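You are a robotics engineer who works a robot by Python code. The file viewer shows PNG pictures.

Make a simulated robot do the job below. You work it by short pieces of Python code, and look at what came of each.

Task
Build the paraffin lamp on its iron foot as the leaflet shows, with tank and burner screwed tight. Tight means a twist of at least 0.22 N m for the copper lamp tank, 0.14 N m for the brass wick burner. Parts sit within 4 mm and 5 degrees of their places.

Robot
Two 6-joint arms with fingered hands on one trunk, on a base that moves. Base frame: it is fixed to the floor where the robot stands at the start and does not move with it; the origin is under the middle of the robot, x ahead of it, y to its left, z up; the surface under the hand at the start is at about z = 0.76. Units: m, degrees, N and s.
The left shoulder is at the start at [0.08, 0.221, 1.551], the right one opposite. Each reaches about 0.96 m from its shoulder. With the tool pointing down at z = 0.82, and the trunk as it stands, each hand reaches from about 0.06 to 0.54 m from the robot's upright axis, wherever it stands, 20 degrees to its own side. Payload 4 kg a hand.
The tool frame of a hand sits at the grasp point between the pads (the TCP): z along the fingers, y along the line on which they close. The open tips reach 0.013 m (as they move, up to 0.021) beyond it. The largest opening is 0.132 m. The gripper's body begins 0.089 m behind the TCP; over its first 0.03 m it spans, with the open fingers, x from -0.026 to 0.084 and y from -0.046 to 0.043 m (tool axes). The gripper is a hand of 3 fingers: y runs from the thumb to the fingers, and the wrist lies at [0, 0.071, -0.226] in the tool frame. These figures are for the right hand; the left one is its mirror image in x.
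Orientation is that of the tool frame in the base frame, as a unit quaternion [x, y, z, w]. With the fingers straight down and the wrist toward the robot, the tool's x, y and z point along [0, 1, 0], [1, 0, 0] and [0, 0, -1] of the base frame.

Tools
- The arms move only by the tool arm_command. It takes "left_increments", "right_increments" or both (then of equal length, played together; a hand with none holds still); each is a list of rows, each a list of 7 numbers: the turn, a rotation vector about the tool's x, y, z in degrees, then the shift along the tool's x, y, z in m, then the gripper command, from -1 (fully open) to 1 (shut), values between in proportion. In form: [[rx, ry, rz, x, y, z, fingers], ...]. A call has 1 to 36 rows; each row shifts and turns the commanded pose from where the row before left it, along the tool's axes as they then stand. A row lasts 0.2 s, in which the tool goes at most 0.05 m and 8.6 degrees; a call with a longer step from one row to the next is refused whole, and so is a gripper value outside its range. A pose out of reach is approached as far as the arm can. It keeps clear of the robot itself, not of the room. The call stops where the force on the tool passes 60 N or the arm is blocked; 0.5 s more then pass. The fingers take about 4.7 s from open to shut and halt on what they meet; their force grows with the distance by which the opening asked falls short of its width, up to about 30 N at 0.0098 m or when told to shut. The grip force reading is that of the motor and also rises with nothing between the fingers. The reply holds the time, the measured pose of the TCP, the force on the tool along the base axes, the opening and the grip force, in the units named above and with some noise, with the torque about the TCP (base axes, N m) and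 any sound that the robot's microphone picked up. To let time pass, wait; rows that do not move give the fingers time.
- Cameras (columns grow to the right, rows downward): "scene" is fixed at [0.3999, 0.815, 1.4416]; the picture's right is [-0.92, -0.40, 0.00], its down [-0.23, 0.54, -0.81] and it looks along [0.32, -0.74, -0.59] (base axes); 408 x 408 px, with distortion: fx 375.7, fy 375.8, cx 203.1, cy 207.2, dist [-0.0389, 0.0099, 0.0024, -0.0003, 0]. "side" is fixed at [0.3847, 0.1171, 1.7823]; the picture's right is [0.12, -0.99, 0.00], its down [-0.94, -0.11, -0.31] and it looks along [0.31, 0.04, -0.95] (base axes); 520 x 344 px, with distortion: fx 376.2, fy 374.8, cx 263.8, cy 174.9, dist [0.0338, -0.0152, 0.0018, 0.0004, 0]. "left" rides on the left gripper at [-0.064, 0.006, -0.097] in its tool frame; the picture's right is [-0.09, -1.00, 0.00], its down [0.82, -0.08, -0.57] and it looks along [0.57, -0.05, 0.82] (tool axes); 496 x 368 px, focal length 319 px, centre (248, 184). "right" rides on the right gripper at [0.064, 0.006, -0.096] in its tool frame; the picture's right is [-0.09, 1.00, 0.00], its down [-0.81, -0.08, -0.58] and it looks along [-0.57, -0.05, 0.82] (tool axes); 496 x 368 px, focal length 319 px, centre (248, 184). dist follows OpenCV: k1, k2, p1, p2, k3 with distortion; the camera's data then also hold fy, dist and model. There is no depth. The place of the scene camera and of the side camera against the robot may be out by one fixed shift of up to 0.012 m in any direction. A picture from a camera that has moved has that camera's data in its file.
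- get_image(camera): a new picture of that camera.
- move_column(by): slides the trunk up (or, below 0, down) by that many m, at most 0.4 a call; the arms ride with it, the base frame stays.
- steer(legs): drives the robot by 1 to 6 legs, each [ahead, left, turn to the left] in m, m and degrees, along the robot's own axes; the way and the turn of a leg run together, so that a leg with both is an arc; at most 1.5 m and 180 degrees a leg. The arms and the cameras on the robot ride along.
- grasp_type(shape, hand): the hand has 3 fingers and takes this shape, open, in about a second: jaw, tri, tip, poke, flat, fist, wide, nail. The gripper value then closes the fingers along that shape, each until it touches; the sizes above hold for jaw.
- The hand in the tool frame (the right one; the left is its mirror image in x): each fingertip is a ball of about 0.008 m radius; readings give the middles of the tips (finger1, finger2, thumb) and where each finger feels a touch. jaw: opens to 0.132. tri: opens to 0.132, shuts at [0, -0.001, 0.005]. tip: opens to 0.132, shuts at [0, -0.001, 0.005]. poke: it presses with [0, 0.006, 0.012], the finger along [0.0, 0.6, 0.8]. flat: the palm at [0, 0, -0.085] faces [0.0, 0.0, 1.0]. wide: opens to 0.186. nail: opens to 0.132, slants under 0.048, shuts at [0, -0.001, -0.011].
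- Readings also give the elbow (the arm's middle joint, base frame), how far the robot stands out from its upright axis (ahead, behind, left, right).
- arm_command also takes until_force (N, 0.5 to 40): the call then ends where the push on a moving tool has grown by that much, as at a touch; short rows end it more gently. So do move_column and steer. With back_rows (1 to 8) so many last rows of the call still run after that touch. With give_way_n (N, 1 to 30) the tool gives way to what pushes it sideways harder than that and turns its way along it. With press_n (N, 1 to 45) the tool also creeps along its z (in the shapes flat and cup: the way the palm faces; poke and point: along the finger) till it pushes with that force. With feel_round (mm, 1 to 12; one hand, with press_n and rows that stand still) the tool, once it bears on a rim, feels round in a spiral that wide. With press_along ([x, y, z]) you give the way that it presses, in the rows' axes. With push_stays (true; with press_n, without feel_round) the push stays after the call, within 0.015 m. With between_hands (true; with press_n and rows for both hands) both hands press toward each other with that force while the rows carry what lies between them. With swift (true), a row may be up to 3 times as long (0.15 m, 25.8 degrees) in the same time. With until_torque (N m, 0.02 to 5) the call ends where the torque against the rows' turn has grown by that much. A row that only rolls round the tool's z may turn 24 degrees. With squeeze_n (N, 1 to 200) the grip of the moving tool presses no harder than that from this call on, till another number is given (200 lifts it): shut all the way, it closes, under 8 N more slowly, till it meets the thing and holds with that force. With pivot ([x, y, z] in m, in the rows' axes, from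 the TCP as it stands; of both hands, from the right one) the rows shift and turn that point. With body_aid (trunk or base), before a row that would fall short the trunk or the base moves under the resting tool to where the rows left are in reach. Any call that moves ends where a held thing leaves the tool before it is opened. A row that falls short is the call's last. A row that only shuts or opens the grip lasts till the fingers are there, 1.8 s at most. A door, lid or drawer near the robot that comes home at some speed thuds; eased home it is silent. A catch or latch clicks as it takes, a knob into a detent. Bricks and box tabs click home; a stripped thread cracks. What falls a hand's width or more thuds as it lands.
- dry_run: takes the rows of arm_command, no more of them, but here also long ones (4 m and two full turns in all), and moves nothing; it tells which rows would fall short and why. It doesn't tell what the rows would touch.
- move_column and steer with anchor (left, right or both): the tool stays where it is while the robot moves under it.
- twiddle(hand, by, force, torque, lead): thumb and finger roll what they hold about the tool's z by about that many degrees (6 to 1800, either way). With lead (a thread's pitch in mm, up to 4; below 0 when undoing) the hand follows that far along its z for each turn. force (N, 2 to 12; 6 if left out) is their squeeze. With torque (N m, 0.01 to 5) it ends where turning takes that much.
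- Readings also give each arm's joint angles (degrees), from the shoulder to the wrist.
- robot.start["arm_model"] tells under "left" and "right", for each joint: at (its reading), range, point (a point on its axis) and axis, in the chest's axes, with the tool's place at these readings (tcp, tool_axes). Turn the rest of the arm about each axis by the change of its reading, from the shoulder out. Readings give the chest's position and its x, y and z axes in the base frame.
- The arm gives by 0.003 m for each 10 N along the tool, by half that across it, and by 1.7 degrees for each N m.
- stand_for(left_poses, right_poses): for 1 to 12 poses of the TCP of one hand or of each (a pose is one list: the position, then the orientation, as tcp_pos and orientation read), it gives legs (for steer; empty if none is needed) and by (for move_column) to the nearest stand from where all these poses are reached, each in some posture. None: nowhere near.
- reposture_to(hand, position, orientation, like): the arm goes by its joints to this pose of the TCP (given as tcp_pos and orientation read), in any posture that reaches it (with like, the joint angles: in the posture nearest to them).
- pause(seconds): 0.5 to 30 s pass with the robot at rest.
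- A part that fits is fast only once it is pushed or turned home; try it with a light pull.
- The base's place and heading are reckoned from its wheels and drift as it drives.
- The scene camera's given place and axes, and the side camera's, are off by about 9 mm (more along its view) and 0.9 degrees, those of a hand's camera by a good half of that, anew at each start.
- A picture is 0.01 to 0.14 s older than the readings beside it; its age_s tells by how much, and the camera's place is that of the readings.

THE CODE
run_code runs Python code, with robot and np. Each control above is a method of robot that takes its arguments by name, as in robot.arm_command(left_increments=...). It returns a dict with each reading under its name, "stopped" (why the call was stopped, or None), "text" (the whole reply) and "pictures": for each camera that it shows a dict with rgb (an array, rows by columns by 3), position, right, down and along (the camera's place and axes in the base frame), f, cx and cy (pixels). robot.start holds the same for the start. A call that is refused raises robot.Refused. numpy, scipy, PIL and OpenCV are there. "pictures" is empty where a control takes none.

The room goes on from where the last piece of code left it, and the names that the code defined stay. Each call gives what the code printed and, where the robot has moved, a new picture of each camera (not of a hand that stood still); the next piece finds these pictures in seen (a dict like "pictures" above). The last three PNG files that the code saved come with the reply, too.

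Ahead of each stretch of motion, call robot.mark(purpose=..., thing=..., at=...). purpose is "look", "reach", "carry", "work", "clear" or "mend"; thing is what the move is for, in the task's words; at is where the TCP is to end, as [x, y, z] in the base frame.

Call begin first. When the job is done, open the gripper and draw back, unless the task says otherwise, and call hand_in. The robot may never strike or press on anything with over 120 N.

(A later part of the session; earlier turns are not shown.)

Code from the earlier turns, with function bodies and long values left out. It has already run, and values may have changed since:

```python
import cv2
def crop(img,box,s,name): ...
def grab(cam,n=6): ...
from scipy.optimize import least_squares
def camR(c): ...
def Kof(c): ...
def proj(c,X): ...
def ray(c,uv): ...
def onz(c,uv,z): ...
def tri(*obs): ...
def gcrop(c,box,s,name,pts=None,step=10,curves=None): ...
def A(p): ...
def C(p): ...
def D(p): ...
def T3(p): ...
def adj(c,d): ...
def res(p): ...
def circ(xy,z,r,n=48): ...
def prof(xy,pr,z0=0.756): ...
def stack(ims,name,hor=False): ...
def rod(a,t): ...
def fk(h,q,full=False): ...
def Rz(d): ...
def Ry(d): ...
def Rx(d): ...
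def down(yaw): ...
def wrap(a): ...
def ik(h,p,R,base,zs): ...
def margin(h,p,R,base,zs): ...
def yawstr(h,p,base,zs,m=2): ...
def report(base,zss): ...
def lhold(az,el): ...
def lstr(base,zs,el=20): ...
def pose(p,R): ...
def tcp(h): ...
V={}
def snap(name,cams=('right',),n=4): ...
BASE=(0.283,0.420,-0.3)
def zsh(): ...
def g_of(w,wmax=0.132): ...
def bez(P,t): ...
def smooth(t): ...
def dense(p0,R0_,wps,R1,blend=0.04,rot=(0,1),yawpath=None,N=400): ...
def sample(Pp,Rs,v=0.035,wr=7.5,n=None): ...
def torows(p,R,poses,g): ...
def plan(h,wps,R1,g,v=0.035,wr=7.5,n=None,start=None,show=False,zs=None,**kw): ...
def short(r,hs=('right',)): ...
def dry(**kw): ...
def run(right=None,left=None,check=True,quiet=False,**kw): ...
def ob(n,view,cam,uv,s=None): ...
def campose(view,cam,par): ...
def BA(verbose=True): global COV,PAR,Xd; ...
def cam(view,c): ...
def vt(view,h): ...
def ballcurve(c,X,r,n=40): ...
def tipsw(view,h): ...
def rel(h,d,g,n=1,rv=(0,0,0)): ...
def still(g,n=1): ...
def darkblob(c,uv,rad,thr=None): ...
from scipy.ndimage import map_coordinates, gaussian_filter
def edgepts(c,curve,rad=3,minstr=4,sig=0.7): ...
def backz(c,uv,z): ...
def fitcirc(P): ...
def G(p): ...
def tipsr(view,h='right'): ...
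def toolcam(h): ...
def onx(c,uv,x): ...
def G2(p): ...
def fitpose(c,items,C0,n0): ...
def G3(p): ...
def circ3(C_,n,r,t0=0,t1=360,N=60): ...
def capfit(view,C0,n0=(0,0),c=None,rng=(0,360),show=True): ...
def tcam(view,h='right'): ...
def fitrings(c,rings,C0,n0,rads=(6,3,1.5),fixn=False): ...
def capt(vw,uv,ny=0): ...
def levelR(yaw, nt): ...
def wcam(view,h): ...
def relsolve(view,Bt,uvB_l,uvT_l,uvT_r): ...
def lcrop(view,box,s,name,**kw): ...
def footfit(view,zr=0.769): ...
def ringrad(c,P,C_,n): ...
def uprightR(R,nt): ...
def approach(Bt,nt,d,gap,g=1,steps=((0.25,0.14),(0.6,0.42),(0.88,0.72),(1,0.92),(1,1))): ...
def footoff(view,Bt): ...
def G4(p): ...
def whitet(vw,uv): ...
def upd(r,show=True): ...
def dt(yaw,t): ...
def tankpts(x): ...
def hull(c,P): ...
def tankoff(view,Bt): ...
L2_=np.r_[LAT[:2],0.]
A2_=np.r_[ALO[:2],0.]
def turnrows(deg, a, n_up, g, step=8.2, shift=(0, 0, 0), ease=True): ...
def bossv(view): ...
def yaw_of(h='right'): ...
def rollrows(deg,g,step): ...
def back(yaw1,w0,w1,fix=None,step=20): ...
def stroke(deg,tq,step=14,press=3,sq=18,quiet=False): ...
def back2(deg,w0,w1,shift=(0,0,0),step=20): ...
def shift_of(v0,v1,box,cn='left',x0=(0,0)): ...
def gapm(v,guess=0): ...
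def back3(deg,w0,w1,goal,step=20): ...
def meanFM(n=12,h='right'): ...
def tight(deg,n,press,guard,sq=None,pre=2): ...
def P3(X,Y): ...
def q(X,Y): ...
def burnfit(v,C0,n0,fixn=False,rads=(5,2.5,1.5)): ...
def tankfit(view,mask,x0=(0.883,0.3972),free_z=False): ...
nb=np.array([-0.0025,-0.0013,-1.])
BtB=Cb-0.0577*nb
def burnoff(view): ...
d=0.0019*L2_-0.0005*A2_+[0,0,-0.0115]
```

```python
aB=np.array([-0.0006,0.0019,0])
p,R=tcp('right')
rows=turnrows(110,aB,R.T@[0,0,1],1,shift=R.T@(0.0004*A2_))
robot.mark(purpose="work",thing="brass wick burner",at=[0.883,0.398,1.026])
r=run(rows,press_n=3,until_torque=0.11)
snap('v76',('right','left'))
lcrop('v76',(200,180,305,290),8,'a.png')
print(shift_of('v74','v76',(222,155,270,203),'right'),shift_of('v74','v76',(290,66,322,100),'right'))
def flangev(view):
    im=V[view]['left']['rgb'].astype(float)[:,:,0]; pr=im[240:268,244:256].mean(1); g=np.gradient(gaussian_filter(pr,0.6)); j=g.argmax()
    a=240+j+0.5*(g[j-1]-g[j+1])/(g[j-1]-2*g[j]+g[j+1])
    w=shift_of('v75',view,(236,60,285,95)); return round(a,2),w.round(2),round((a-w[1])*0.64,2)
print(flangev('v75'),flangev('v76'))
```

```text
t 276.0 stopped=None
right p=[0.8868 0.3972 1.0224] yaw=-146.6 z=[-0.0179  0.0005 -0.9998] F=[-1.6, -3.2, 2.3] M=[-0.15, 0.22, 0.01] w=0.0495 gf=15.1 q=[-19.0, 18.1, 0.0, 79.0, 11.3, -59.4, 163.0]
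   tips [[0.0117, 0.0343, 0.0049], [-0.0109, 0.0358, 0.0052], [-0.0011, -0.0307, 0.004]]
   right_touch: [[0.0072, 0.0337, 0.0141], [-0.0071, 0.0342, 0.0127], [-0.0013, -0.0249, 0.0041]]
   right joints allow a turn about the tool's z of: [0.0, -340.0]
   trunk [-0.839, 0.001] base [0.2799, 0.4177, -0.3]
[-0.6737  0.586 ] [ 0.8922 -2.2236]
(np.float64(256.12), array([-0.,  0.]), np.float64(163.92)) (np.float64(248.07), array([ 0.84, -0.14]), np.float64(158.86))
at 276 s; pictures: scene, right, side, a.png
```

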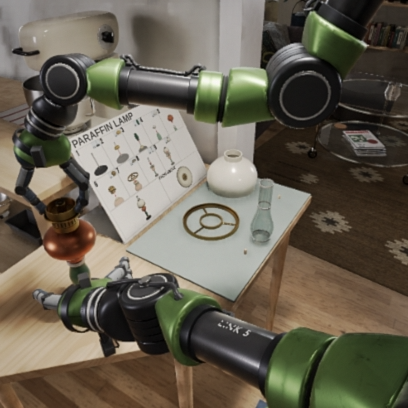

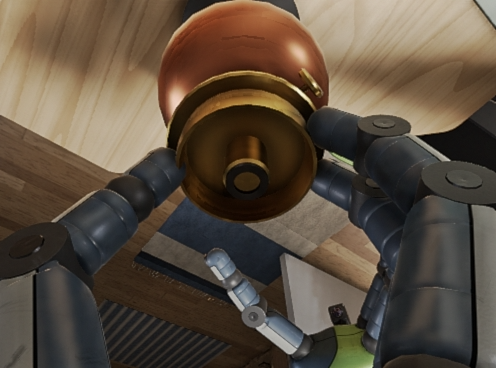

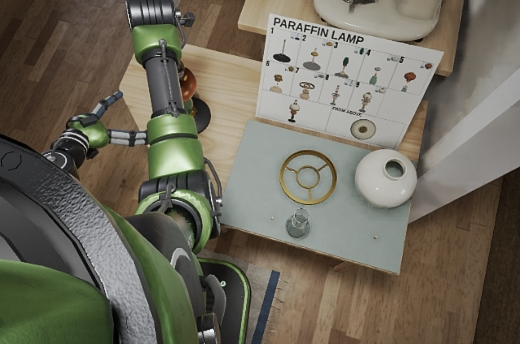

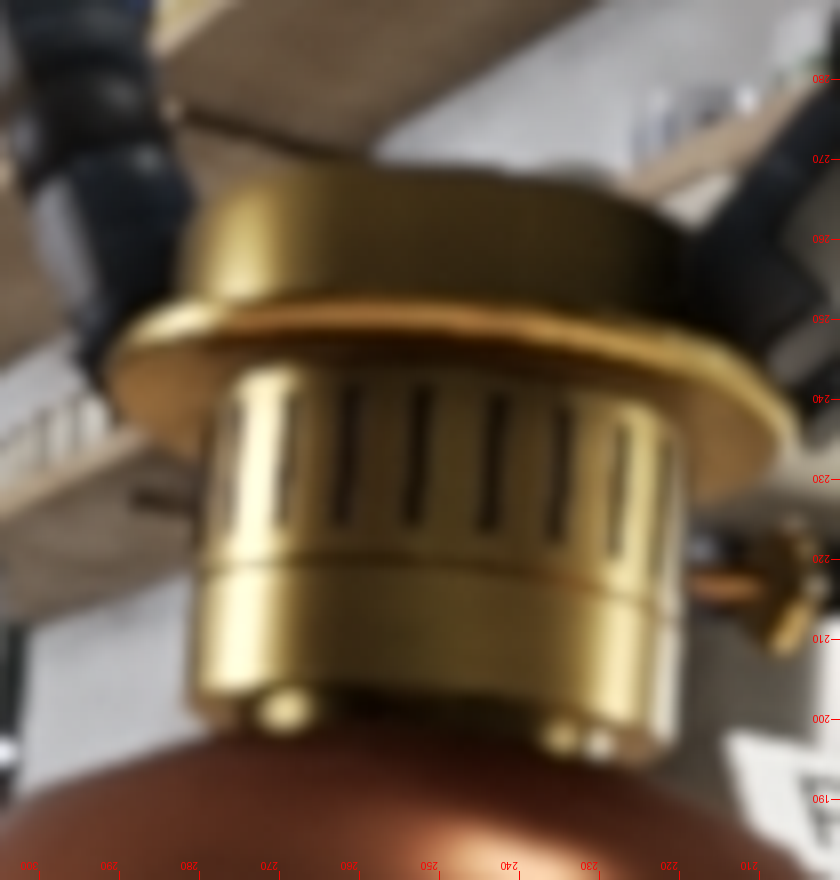

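```python
p,R=tcp('right')
r=run(back(-26,0.061,0.070,fix=(0.8846,0.3974,p[2]+0.003)))
snap('v77',('right','left'))
lcrop('v77',(200,180,305,290),8,'a.png')
def wickpos(v,z=-0.009):
    s=shift_of('v76',v,(226,165,266,200),'right'); return s,onz(tcam(v),np.array([244.3,182.4])+s,z)
print(flangev('v77'),wickpos('v77'))
gcrop(tcam('v77'),(100,0,400,280),3,'b.png',step=20)
```

```text
t 279.3 stopped=None
right p=[0.8833 0.3991 1.025 ] yaw=-25.8 z=[ 0.0051  0.0032 -1.    ] F=[-1.3, -0.2, 0.3] M=[-0.01, -0.02, 0.02] w=0.0606 gf=0.1 q=[-16.3, 40.7, 0.0, 42.3, 27.5, -112.1, 45.5]
   tips [[0.0115, 0.0378, 0.0058], [-0.0122, 0.0384, 0.0053], [-0.0001, -0.0396, 0.0037]]
   right joints allow a turn about the tool's z of: [120.0, -220.0]
   trunk [-0.839, 0.001] base [0.2799, 0.4177, -0.3]
(np.float64(247.95), array([-0.03,  0.03]), np.float64(158.67)) (array([-5.4556, -1.2194]), array([-0.0002,  0.0001, -0.009 ]))
at 279 s; pictures: scene, right, side, a.png, b.png
```

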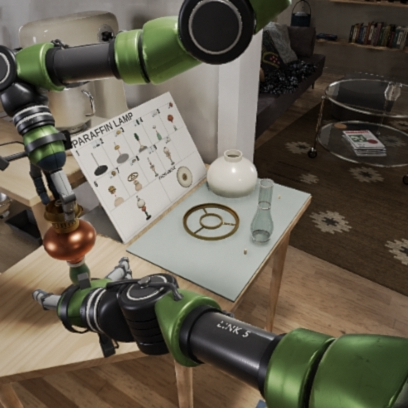

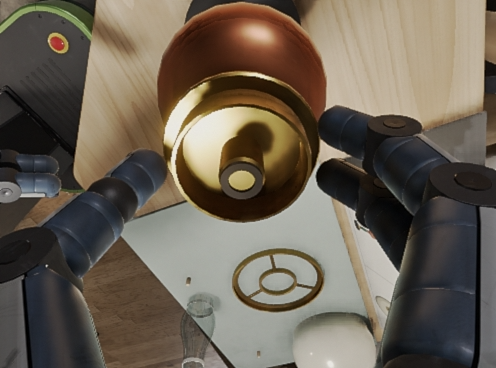

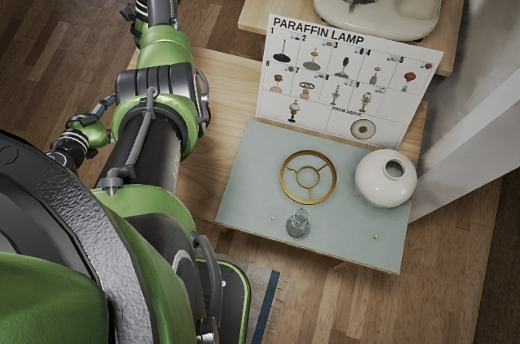

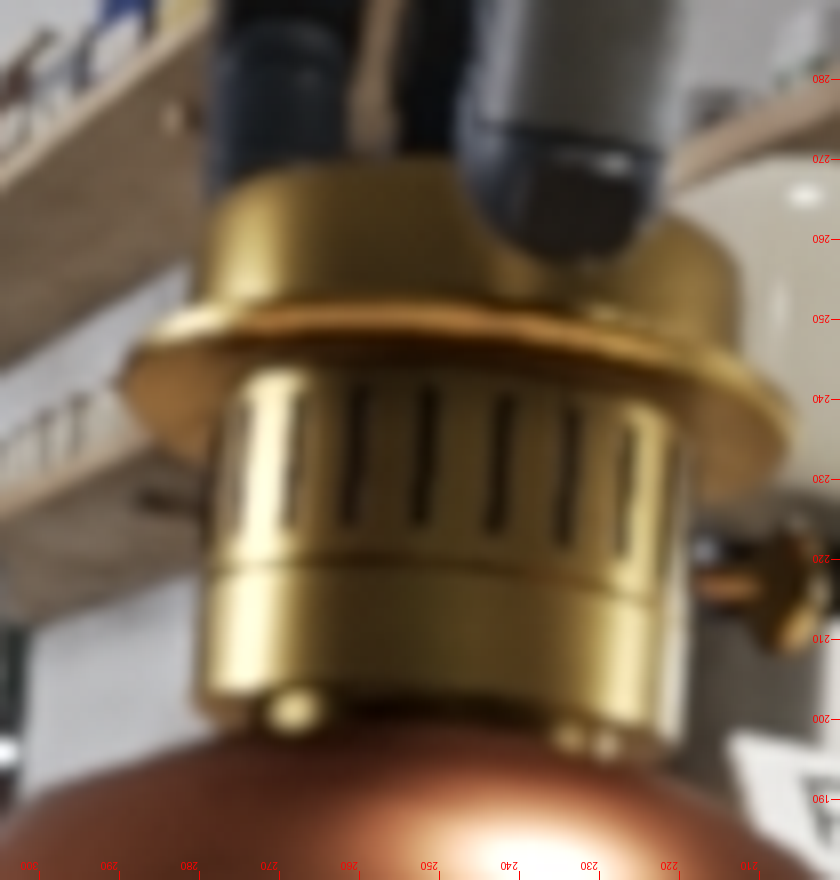

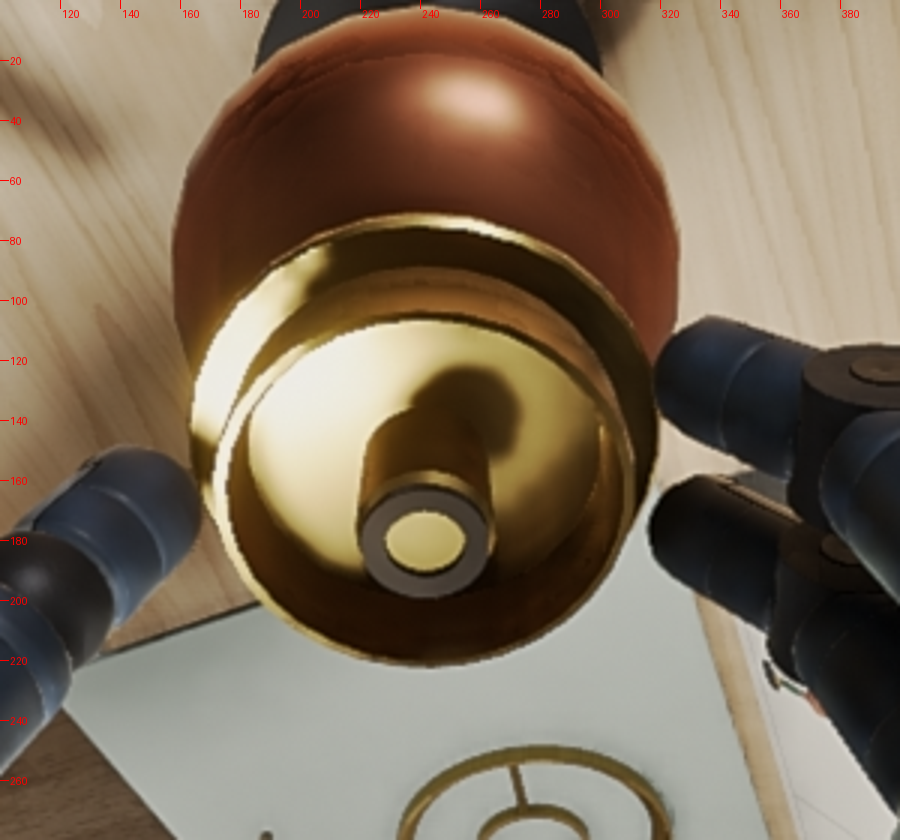

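```python
r=stroke(120,0.10,step=12,sq=18)
snap('v78',('right','left'))
lcrop('v78',(200,180,305,290),8,'a.png')
print(flangev('v78'))
```

```text
t 283.8 stopped=None
right p=[0.8849 0.3961 1.0232] yaw=-145.7 z=[-0.001  -0.0062 -1.    ] F=[0.5, -4.0, 5.3] M=[-0.19, 0.27, 0.03] w=0.0477 gf=17.7 q=[-19.1, 17.3, 0.0, 80.0, 11.3, -59.0, 161.8]
   tips [[0.0123, 0.0302, 0.0046], [-0.0121, 0.0318, 0.0053], [0.0003, -0.0338, 0.004]]
   right_touch: [[0.0093, 0.0261, 0.0072], [-0.011, 0.0284, 0.008], [-0.001, -0.0268, 0.0042]]
   right joints allow a turn about the tool's z of: [0.0, -340.0]
   trunk [-0.839, 0.001] base [0.2799, 0.4177, -0.4]
(np.float64(242.03), array([ 0.77, -0.13]), np.float64(154.98))
at 284 s; pictures: scene, right, side, a.png
```

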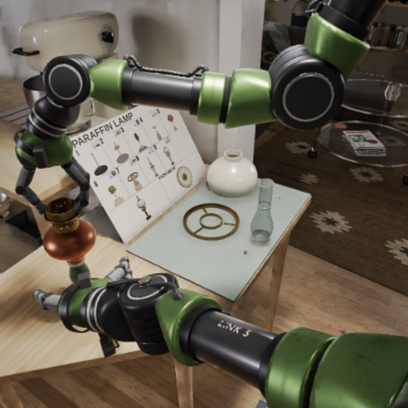

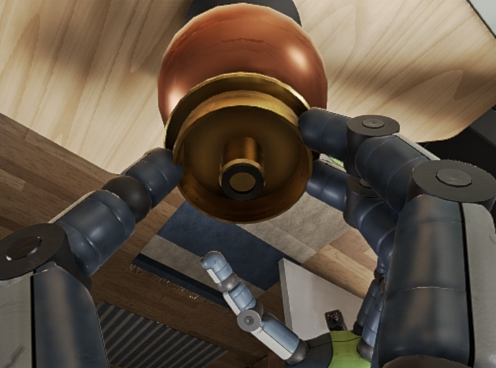

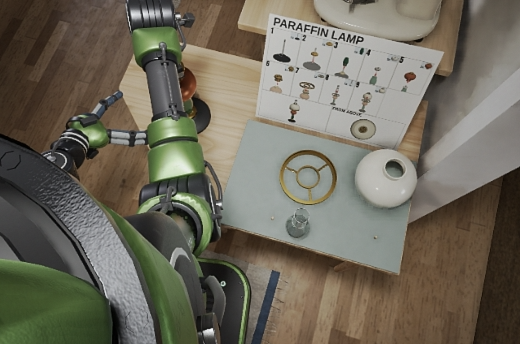

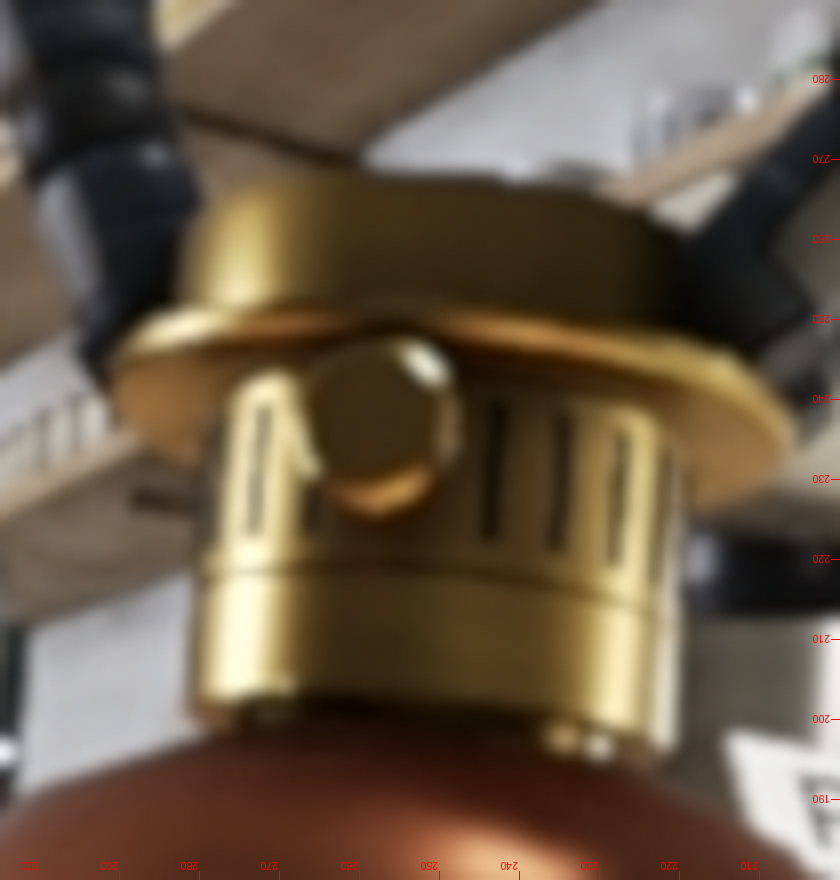

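```python
def turnrows2(deg,g,shift,step=8.2):
    n=int(np.ceil(abs(deg)/step+1)); w=np.ones(n); w[0]=w[-1]=0.5; th=np.cumsum(w)/w.sum()
    return torows(np.zeros(3),np.eye(3),[(np.asarray(shift)*t,Rz(deg*t)) for t in th],g)
def wick2(v):
    im=V[v]['right']['rgb'].astype(float); sub=im[160:203,220:265]; m=(sub[...,0]>170)&(sub[...,2]>95)
    from scipy.ndimage import label
    L,n=label(m); best=None
    for i in range(1,n+1):
        yy,xx=np.nonzero(L==i)
        if 300<len(yy)<600 and np.hypot(xx.mean()-22,yy.mean()-21)<12: best=(xx.mean()+220.5,yy.mean()+160.5,len(yy))
    return best
print(wick2('v75'),wick2('v77'))
def linev(view):
    im=V[view]['left']['rgb'].astype(float).mean(2); pr=im[195:215,272:279].mean(1); g=np.gradient(gaussian_filter(pr,0.6)); j=g[1:-1].argmax()+1
    a=195+j+0.5*(g[j-1]-g[j+1])/(g[j-1]-2*g[j]+g[j+1]); w=shift_of('v75',view,(236,60,285,95)); return round(a,2),w.round(2)
print(linev('v76'),linev('v78'))
for k in range(2):
    p,R=tcp('right')
    rows=still(g_of(0.061),1)+rel('right',(0.0012*L2_ if k else 0)+np.array([0,0,0.0015]),g_of(0.070))+rollrows(-(-26-yaw_of()),[g_of(0.07)]*3+[g_of(0.061)],20)
    r=run(rows,quiet=True); pb=tcp('right')[0]; snap('s',('right',),2); wk_=wick2('s'); print('back',pb,wk_,r['right_ft_force'],r['stopped'])
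    if r['stopped'] or wk_ is None or not 174<wk_[1]<185: break
    p,R=tcp('right')
    r=run(still(1,1)+turnrows2(120,1,R.T@(-0.0012*L2_)),press_n=3,until_torque=0.10,quiet=True)
    snap('s',('left',))
    print(k,tcp('right')[0],round(yaw_of(),1),r['right_ft_force'],r['right_moment'],r['right_width'],linev('s'),r['stopped'],r['clock'])
    if r['stopped']: break
snap('v79',('right','left'))
lcrop('v79',(200,180,305,290),8,'a.png')
```

```text
(np.float64(244.08375634517768), np.float64(181.51269035532994), 394) (np.float64(240.9630225080386), np.float64(179.13665594855306), 311)
(np.float64(203.45), array([ 0.84, -0.14])) (np.float64(202.54), array([ 0.77, -0.13]))
back [0.8827 0.3996 1.0223] None [-0.1, -0.5, -0.3] None
at 287 s; pictures: scene, right, side, a.png
```

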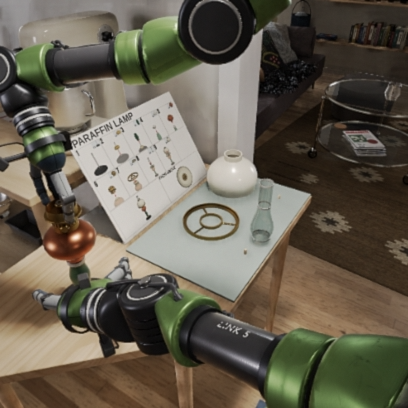

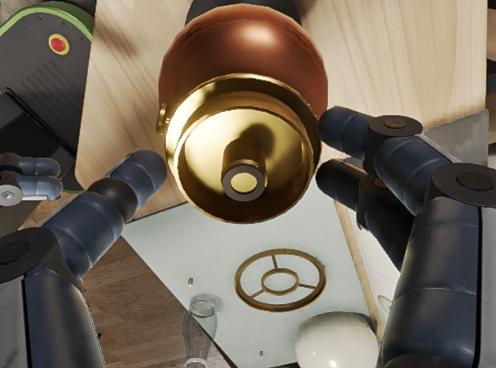

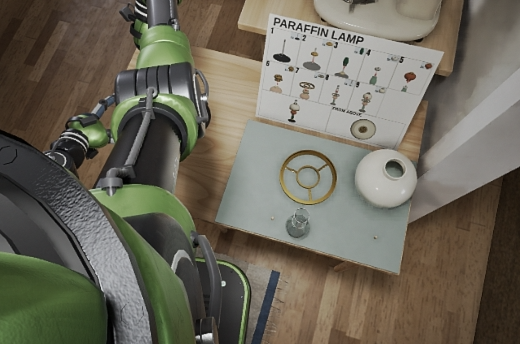

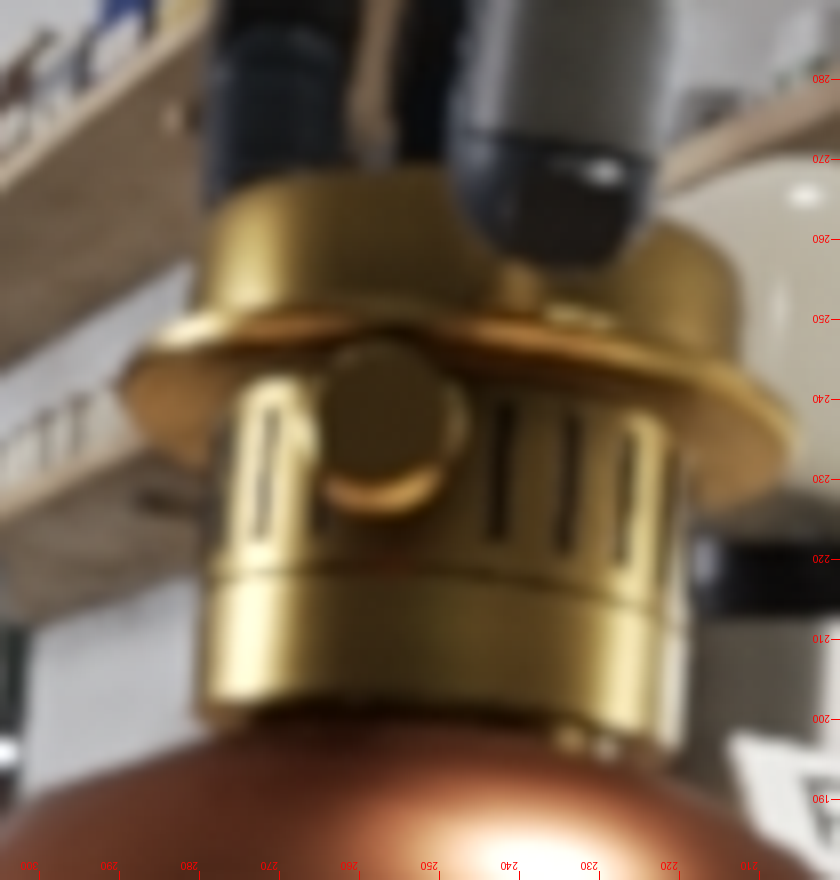

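```python
def wick3(v):
    T=V['v77']['right']['rgb'][160:200,220:262]; I=V[v]['right']['rgb'][140:220,200:282]; m=cv2.matchTemplate(I,T,cv2.TM_CCOEFF_NORMED); j,i=np.unravel_index(m.argmax(),m.shape); return (241+i-20,179.5+j-20,round(float(m.max()),2))
print(wick3('v79'))
def bstroke():
    p,R=tcp('right')
    r=run(still(1,1)+turnrows2(120,1,R.T@(-0.0015*L2_)),press_n=3,until_torque=0.10,quiet=True)
    snap('s',('left',))
    print('stroke',tcp('right')[0],round(yaw_of(),1),r['right_ft_force'],r['right_moment'],r['right_width'],linev('s'),r['stopped'],r['clock']); return r
def bback(sh):
    rows=still(g_of(0.061),1)+rel('right',sh,g_of(0.070))+rollrows(-(-26-yaw_of()),[g_of(0.07)]*3+[g_of(0.061)],20)
    r=run(rows,quiet=True); snap('s',('right',),2); w=wick3('s'); print('back',tcp('right')[0],w,r['right_ft_force'],r['stopped'])
    return not r['stopped'] and 175<w[1]<186
r=bstroke()
if not r['stopped'] and bback(0.0009*L2_+[0,0,0.0018]): r=bstroke()
snap('v80',('right','left'))
lcrop('v80',(200,180,305,290),8,'a.png')
```

```text
(np.int64(243), np.float64(181.5), 0.99)
stroke [0.8846 0.3964 1.0225] -146.1 [3.7, -2.7, 4.8] [-0.16, 0.21, 0.03] 0.0482 (np.float64(201.9), array([0.44, 0.01])) None 292.0
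back [0.8835 0.3998 1.022 ] (np.int64(244), np.float64(180.5), 0.99) [0.1, -0.2, -0.4] None
stroke [0.8845 0.3966 1.0221] -146.0 [4.0, -3.2, 2.1] [-0.24, 0.25, 0.02] 0.0496 (np.float64(200.94), array([0.01, 0.16])) None 300.6
at 301 s; pictures: scene, right, side, a.png
```

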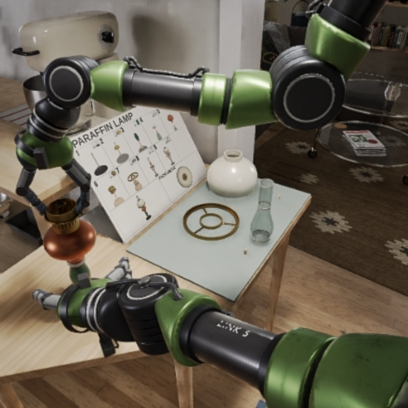

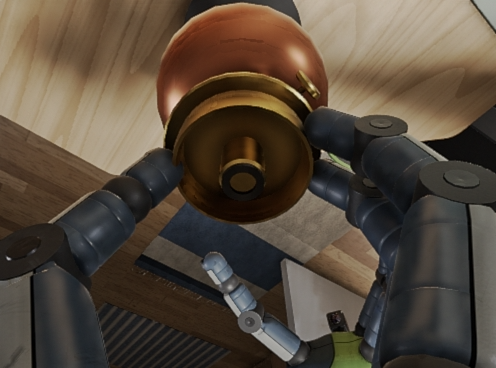

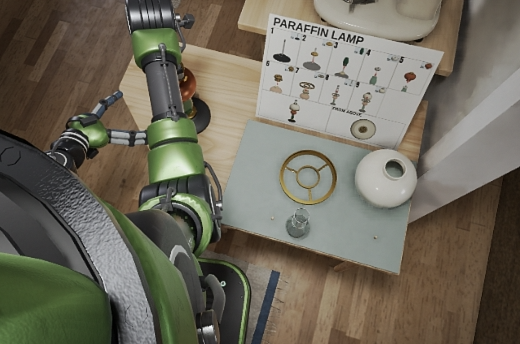

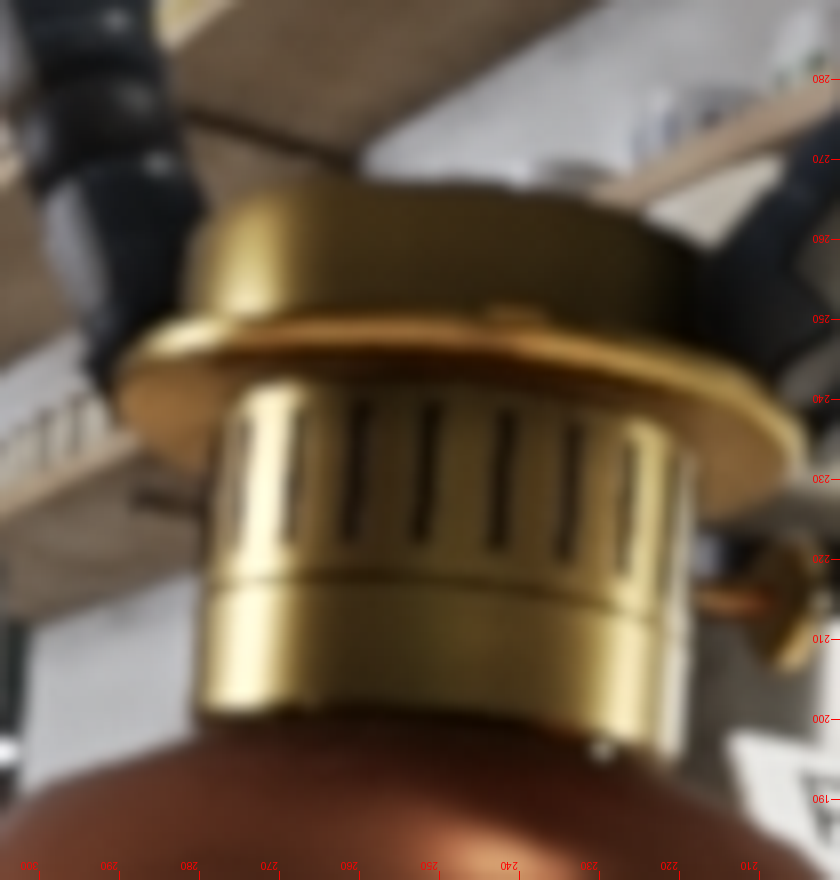

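```python
def bstroke():
    p,R=tcp('right')
    r=run(still(1,1)+turnrows2(120,1,R.T@(-0.0013*L2_+0.0012*A2_)),press_n=3,until_torque=0.10,quiet=True)
    snap('s',('left',))
    print('stroke',tcp('right')[0],round(yaw_of(),1),r['right_ft_force'],r['right_moment'],r['right_width'],linev('s'),r['stopped'],r['clock']); return r
for k in range(3):
    if not bback(0.0012*L2_-(0.0004 if k==0 else 0.0012)*A2_+[0,0,0.0016]): break
    r=bstroke()
    if r['stopped'] or r['right_moment'][2]>0.1: break
snap('v81',('right','left'))
lcrop('v81',(200,180,305,290),8,'a.png')
```

```text
back [0.8814 0.3977 1.0207] (np.int64(245), np.float64(179.5), 0.98) [-0.3, 0.1, -0.4] None
stroke [0.8841 0.3965 1.0194] -146.1 [3.5, -1.0, 2.6] [-0.23, 0.27, 0.01] 0.0502 (np.float64(199.95), array([0.07, 0.14])) None 308.8
back [0.8803 0.3995 1.0203] (np.int64(248), np.float64(178.5), 0.99) [-0.1, 0.2, -1.0] None
stroke [0.8835 0.3966 1.0201] -145.9 [4.0, -1.9, 2.9] [-0.22, 0.2, 0.04] 0.0504 (np.float64(199.85), array([-1.06,  0.6 ])) None 318.1
back [0.8799 0.3991 1.0204] (np.int64(249), np.float64(178.5), 0.98) [-0.1, -0.3, -0.7] None
stroke [0.8815 0.3996 1.0195] -51.1 [-1.2, 1.5, 0.7] [-0.06, -0.1, -0.16] 0.0488 (np.float64(198.59), array([0.24, 0.07])) stopped in row 7 (right hand): the torque grew by the amount asked; the commanded pose is now the measured one 324.9
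at 325 s; pictures: scene, right, side, a.png
```

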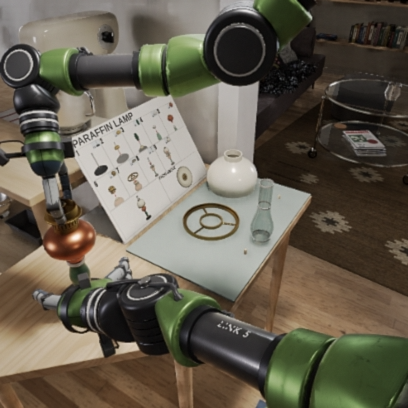

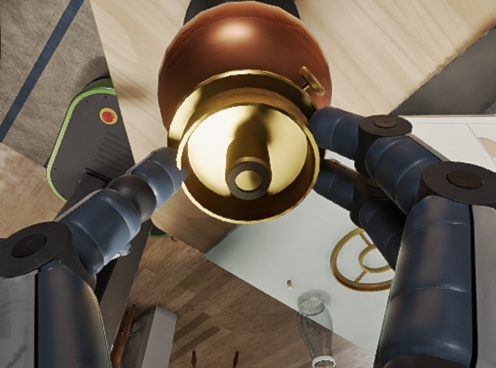

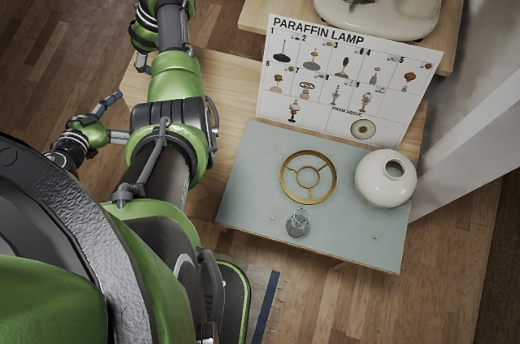

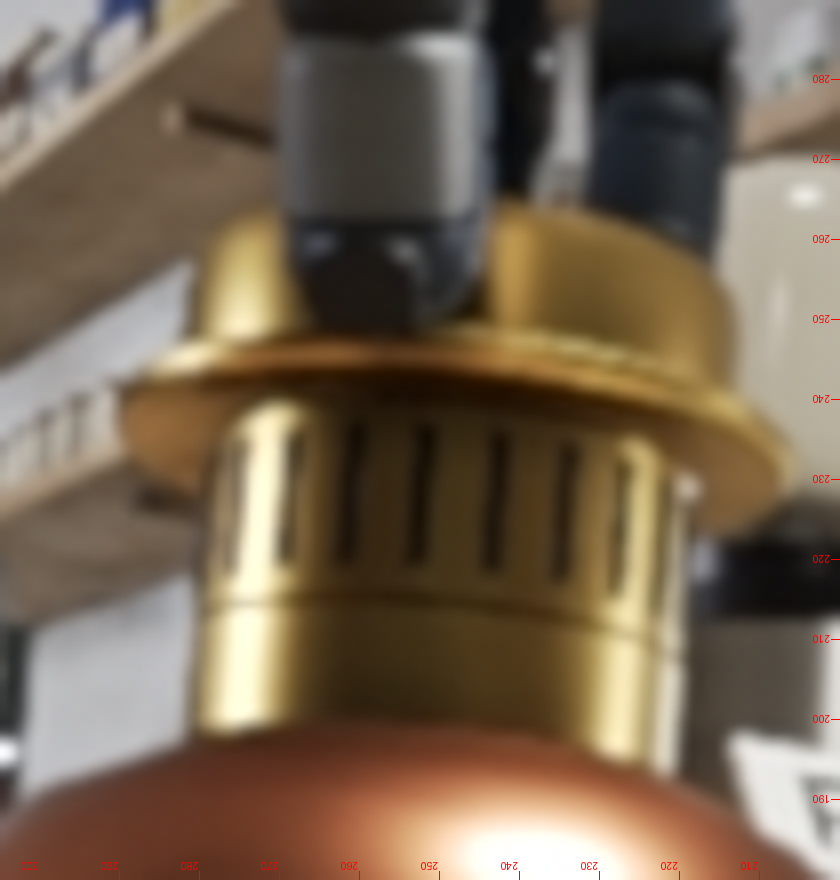

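```python
r=tight(5,5,4,0.5,sq=24,pre=1)
for i in range(2):
    r=upd(robot.pause(seconds=0.5),False); print(r['right_moment'],r['right_ft_force'])
```

```text
[0.8818 0.4    1.0194] -54.4 F [0.4, -0.4, 3.4] M [-0.08, -0.07, 0.19] 0.0488 24.7 None 326.5 [[0.0122, 0.0351, 0.0063], [-0.0119, 0.0346, 0.0051], [0.0, -0.0302, 0.0046]] 71.7 []
[-0.08, -0.06, 0.22] [1.3, 0.8, 2.5]
[-0.08, -0.12, 0.2] [0.8, 0.3, 2.9]
at 328 s; pictures: scene, right, side
```

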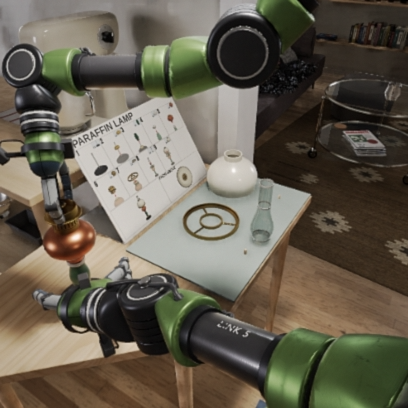

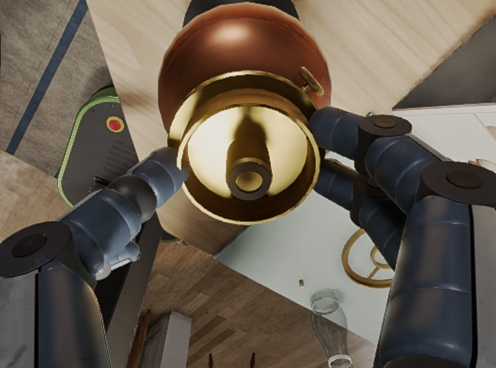

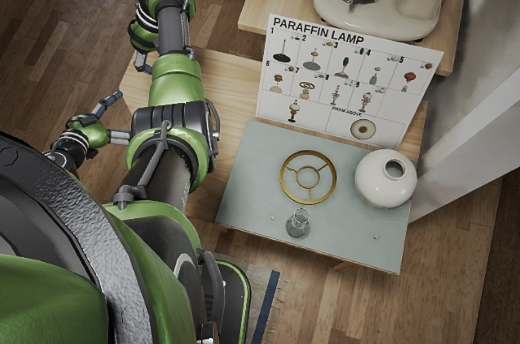

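```python
r=tight(2.5,3,4,0.2,pre=0)
for i in range(2):
    r=upd(robot.pause(seconds=0.5),False); print(r['right_moment'],r['right_ft_force'])
snap('v82',('right','left','side','scene'))
def views_of(X,cams=('right','left')):
    for v in V:
        if 'st' not in V[v]: continue
        for cn in cams:
            if cn in V[v]:
                c=wcam(v,cn); d=X-np.asarray(c['position'])
                if d@np.asarray(c['along'])<=0: continue
                u=proj(c,[X])[0]; H,W=c['rgb'].shape[:2]
                if 0<u[0]<W and 0<u[1]<H: print((v,cn,u.round(),round(float(np.linalg.norm(d)),3),round(np.degrees(np.arcsin(-d[2]/np.linalg.norm(d))))))
G0=np.array([0.7303,0.033,0.772]); views_of(G0)
```

```text
[0.882  0.3999 1.0195] -56.8 F [0.5, 0.0, 4.1] M [-0.21, -0.15, 0.24] 0.0488 24.2 None 328.5 [[0.0122, 0.0351, 0.0063], [-0.0119, 0.0346, 0.0051], [0.0, -0.0302, 0.0046]] 73.9 []
[-0.23, -0.18, 0.22] [0.7, -0.2, 2.3]
[-0.19, -0.21, 0.19] [1.1, -0.1, 3.7]
('v1', 'right', array([136., 251.]), 0.518, 41)
('v2', 'right', array([340., 266.]), 0.412, 39)
('v32', 'right', array([476., 158.]), 0.248, 35)
('v41', 'right', array([ 72., 282.]), 0.3, 33)
('v42', 'right', array([ 35., 350.]), 0.265, 23)
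('v43', 'right', array([ 35., 359.]), 0.266, 22)
('v44', 'right', array([ 37., 358.]), 0.266, 22)
('v45', 'right', array([ 50., 330.]), 0.276, 26)
('v55', 'right', array([297., 300.]), 0.554, 35)
('v56', 'right', array([301., 307.]), 0.552, 33)
('v57', 'right', array([300., 307.]), 0.549, 33)
('v58', 'right', array([300., 311.]), 0.545, 32)
('v59', 'right', array([301., 314.]), 0.544, 32)
('v61', 'right', array([273., 319.]), 0.543, 32)
('v72', 'right', array([320., 266.]), 0.592, 39)
('v73', 'right', array([319., 270.]), 0.589, 39)
('v74', 'right', array([319., 271.]), 0.588, 38)
('v75', 'right', array([318., 272.]), 0.586, 38)
('v77', 'right', array([278., 283.]), 0.585, 38)
('v79', 'right', array([280., 283.]), 0.584, 38)
('v81', 'right', array([379., 258.]), 0.574, 38)
('v82', 'right', array([403., 248.]), 0.572, 38)
at 330 s; pictures: scene, side
```

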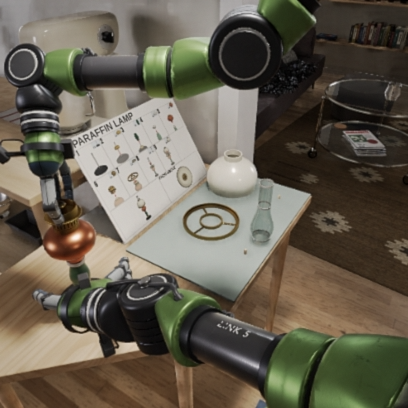

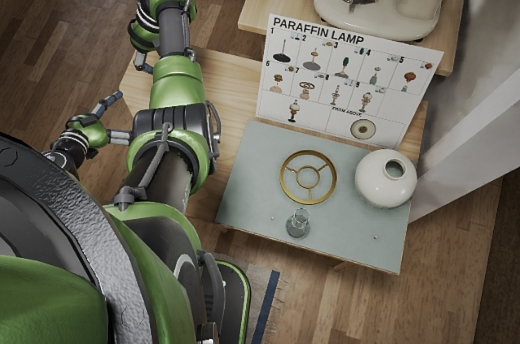

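```python
ims=[]
c=wcam('v41','right'); ims.append(gcrop(c,(0,200,200,368),4,'a.png',step=0).rotate(180))
c=wcam('v32','right'); ims.append(gcrop(c,(340,60,496,228),4,'a.png',step=0).rotate(180))
stack(ims,'a.png',True)
ims=[]
c=wcam('v58','right'); ims.append(gcrop(c,(240,270,360,355),6,'b.png',step=0).rotate(180))
c=cam('v82','side'); u=proj(c,[G0])[0].astype(int); ims.append(gcrop(c,(u[0]-36,u[1]-36,u[0]+36,u[1]+36),9,'b.png',step=0))
stack(ims,'b.png',True)
c=wcam('v71','right'); gcrop(c,(370,0,496,80),8,'c.png',step=0).rotate(180).save('c.png')
```

```text
at 330 s; pictures: a.png, b.png, c.png
```

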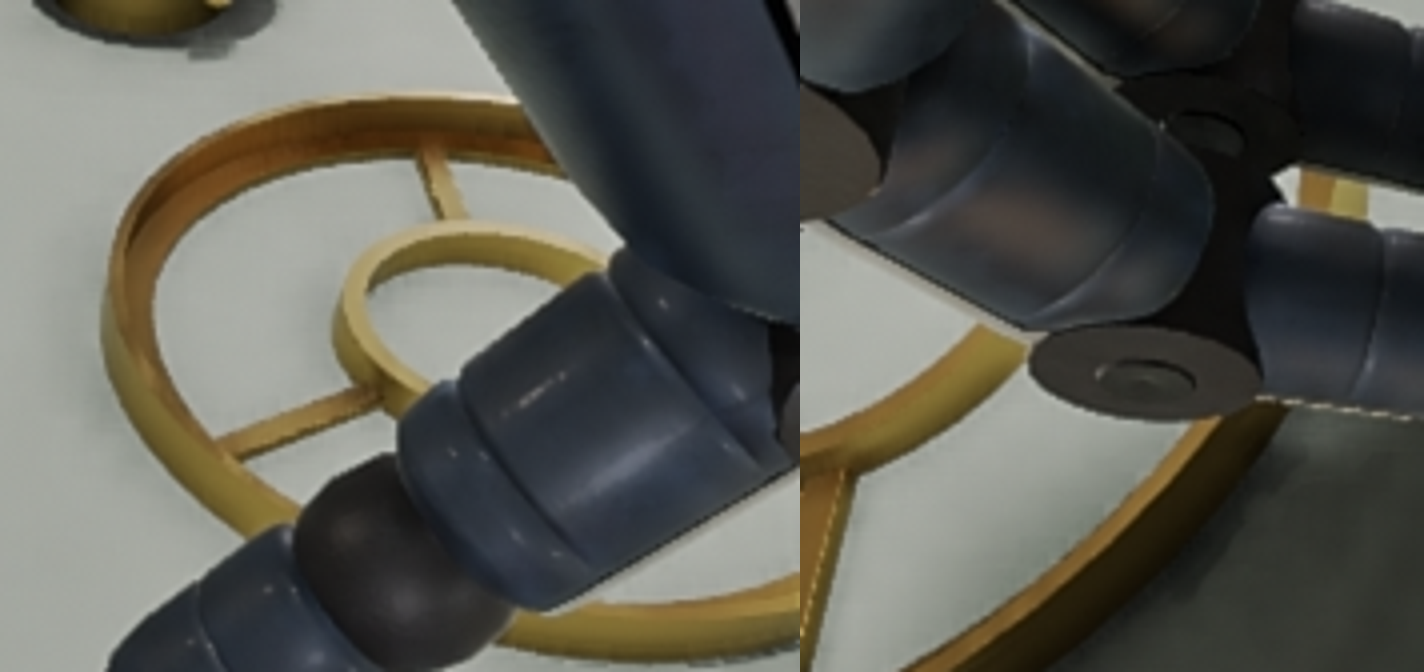

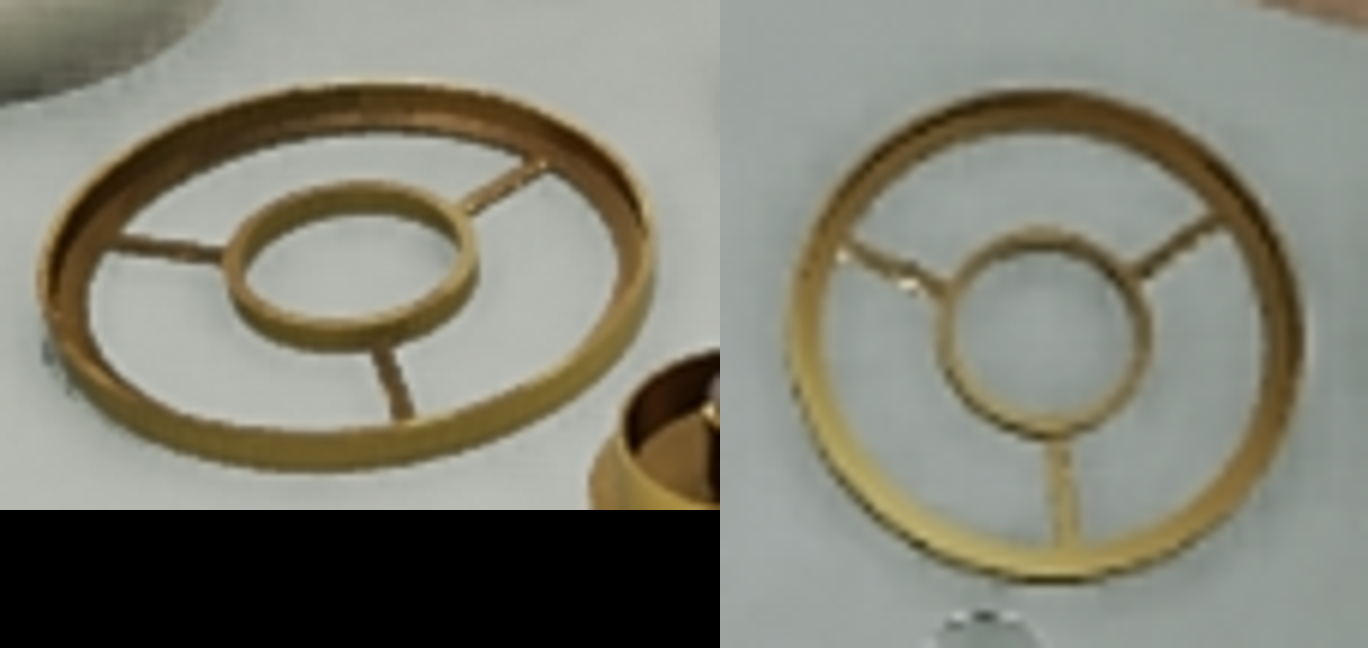

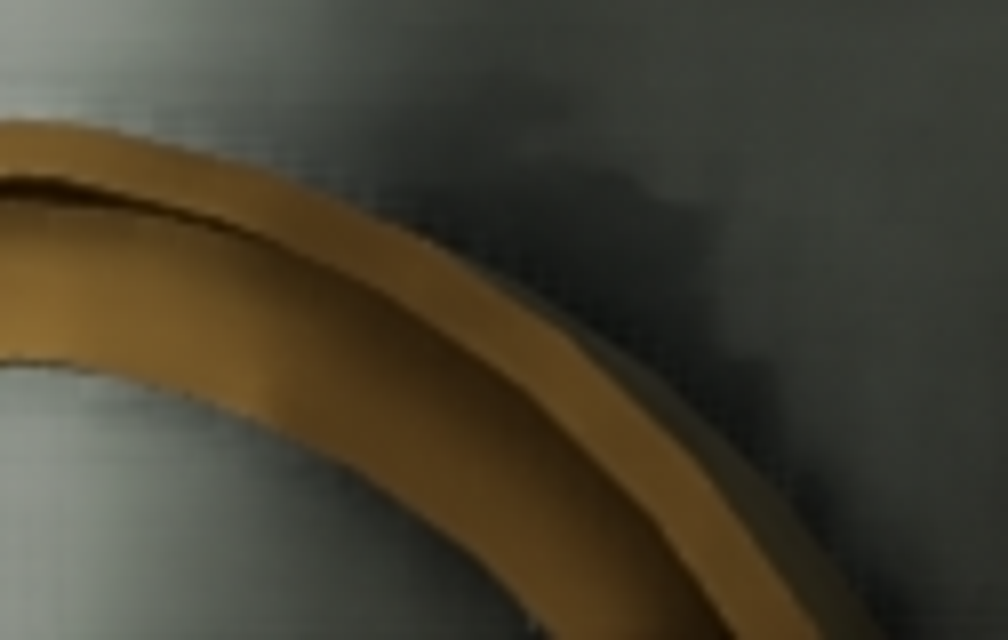

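```python
c=wcam('v41','right')
def q(X,Y): return (200-X/4,368-Y/4)
sets={'outer bottom':[q(101,340),q(125,410),q(180,478),q(250,533),q(520,643),q(620,660),q(720,660),q(790,649)],
 'outer top':[q(115,240),q(150,178),q(220,126),q(320,98),q(420,92),q(510,100)],
 'ledge inner top':[q(152,320),q(165,375),q(205,432),q(640,603),q(720,595),q(785,574)],
 'hub outer bottom':[q(333,335),q(350,375),q(392,415)],
 'hub outer top':[q(352,270),q(390,238),q(480,220),q(560,236),q(600,258)],
 'hub inner bottom':[q(380,287),q(420,268),q(480,264),q(540,279)],
 'hub inner top':[q(366,310),q(378,342),q(420,380)]}
X=np.array([onz(c,u_,0.7668) for u_ in sets['outer bottom']]); f0=fitcirc(X); print(f0)
for nm,pts in sets.items():
    print(nm,[ (z,round(float(np.linalg.norm(np.array([onz(c,u_,0.7668+z/1000) for u_ in pts])[:,:2]-f0[0][:2],axis=1).mean()),4)) for z in(0,3,6,8,10,12)])
for y in(-120,-130,-140,-150,-170):
    s=ik('right',(0.7303,0.033,0.764),down(y),BASE,zsh()); print(y,None if s is None else s[0].round())
```

```text
(array([0.7375, 0.0399, 0.0855]), np.float64(0.00010129694273328105))
outer bottom [(0, 0.0853), (3, 0.0876), (6, 0.09), (8, 0.0916), (10, 0.0932), (12, 0.0949)]
outer top [(0, 0.0916), (3, 0.0877), (6, 0.084), (8, 0.0816), (10, 0.0793), (12, 0.0771)]
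ledge inner top [(0, 0.0729), (3, 0.0748), (6, 0.0769), (8, 0.0784), (10, 0.08), (12, 0.0816)]
hub outer bottom [(0, 0.0378), (3, 0.0407), (6, 0.0439), (8, 0.0461), (10, 0.0484), (12, 0.0507)]
hub outer top [(0, 0.0388), (3, 0.035), (6, 0.0314), (8, 0.0292), (10, 0.0271), (12, 0.0252)]
hub inner bottom [(0, 0.0255), (3, 0.0224), (6, 0.0199), (8, 0.0186), (10, 0.0176), (12, 0.017)]
hub inner top [(0, 0.0276), (3, 0.0301), (6, 0.033), (8, 0.035), (10, 0.0372), (12, 0.0395)]
-120 None
-130 [ 34.  21.  25.  52. -55.  62.]
-140 [ 34.  17.  32.  53. -51.  70.]
-150 [ 33.  14.  37.  54. -45.  79.]
-170 [ 30.   9.  44.  53. -32.  98.]
at 330 s; pictures: none, as the robot has not moved
```

```python
c2=wcam('v58','right')
def q2(X,Y): return (360-X/6,355-Y/6)
sets2={'outer bottom':[q2(70,385),q2(150,442),q2(300,471),q2(450,452),q2(580,385),q2(645,315)],
'outer top':[q2(45,245),q2(120,150),q2(240,97),q2(380,79),q2(520,101),q2(620,163)],
'rim inner top':[q2(130,395),q2(300,431),q2(450,413),q2(570,348)],
'hub outer bottom':[q2(245,318),q2(335,355),q2(440,322)],
'hub outer top':[q2(245,215),q2(360,180),q2(440,198)],
'hub inner bottom':[q2(280,235),q2(360,212),q2(430,228)],
'hub inner top':[q2(270,303),q2(340,315),q2(420,291)]}
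sets['rim inner top']=[q(640,603),q(720,595),q(785,574),q(235,457),q(290,503)]; sets.pop('ledge inner top')
def f(x):
    R_,h,r_,hh,ri=x[:5]; M={'outer bottom':(0,R_),'outer top':(h,R_),'rim inner top':(h,R_-0.003),'hub outer bottom':(0,r_),'hub outer top':(hh,r_),'hub inner bottom':(0,ri),'hub inner top':(hh,ri)}; o=[]
    for cc,ss,C in((c,sets,x[5:7]),(c2,sets2,x[7:9])):
        for nm,pts in ss.items():
            o+=list(np.linalg.norm(np.array([onz(cc,u_,0.7668+M[nm][0]) for u_ in pts])[:,:2]-C,axis=1)-M[nm][1])
    return np.array(o)*1000
s=least_squares(f,[0.082,0.011,0.033,0.007,0.029,0.73,0.033,0.73,0.033],x_scale=0.001,loss='soft_l1',f_scale=0.4); print(s.x,np.abs(s.fun).mean())
```

```text
[0.0802 0.0101 0.0327 0.0077 0.0288 0.7323 0.0371 0.7309 0.0283] 0.6634576175916902
at 330 s; pictures: none, as the robot has not moved
```

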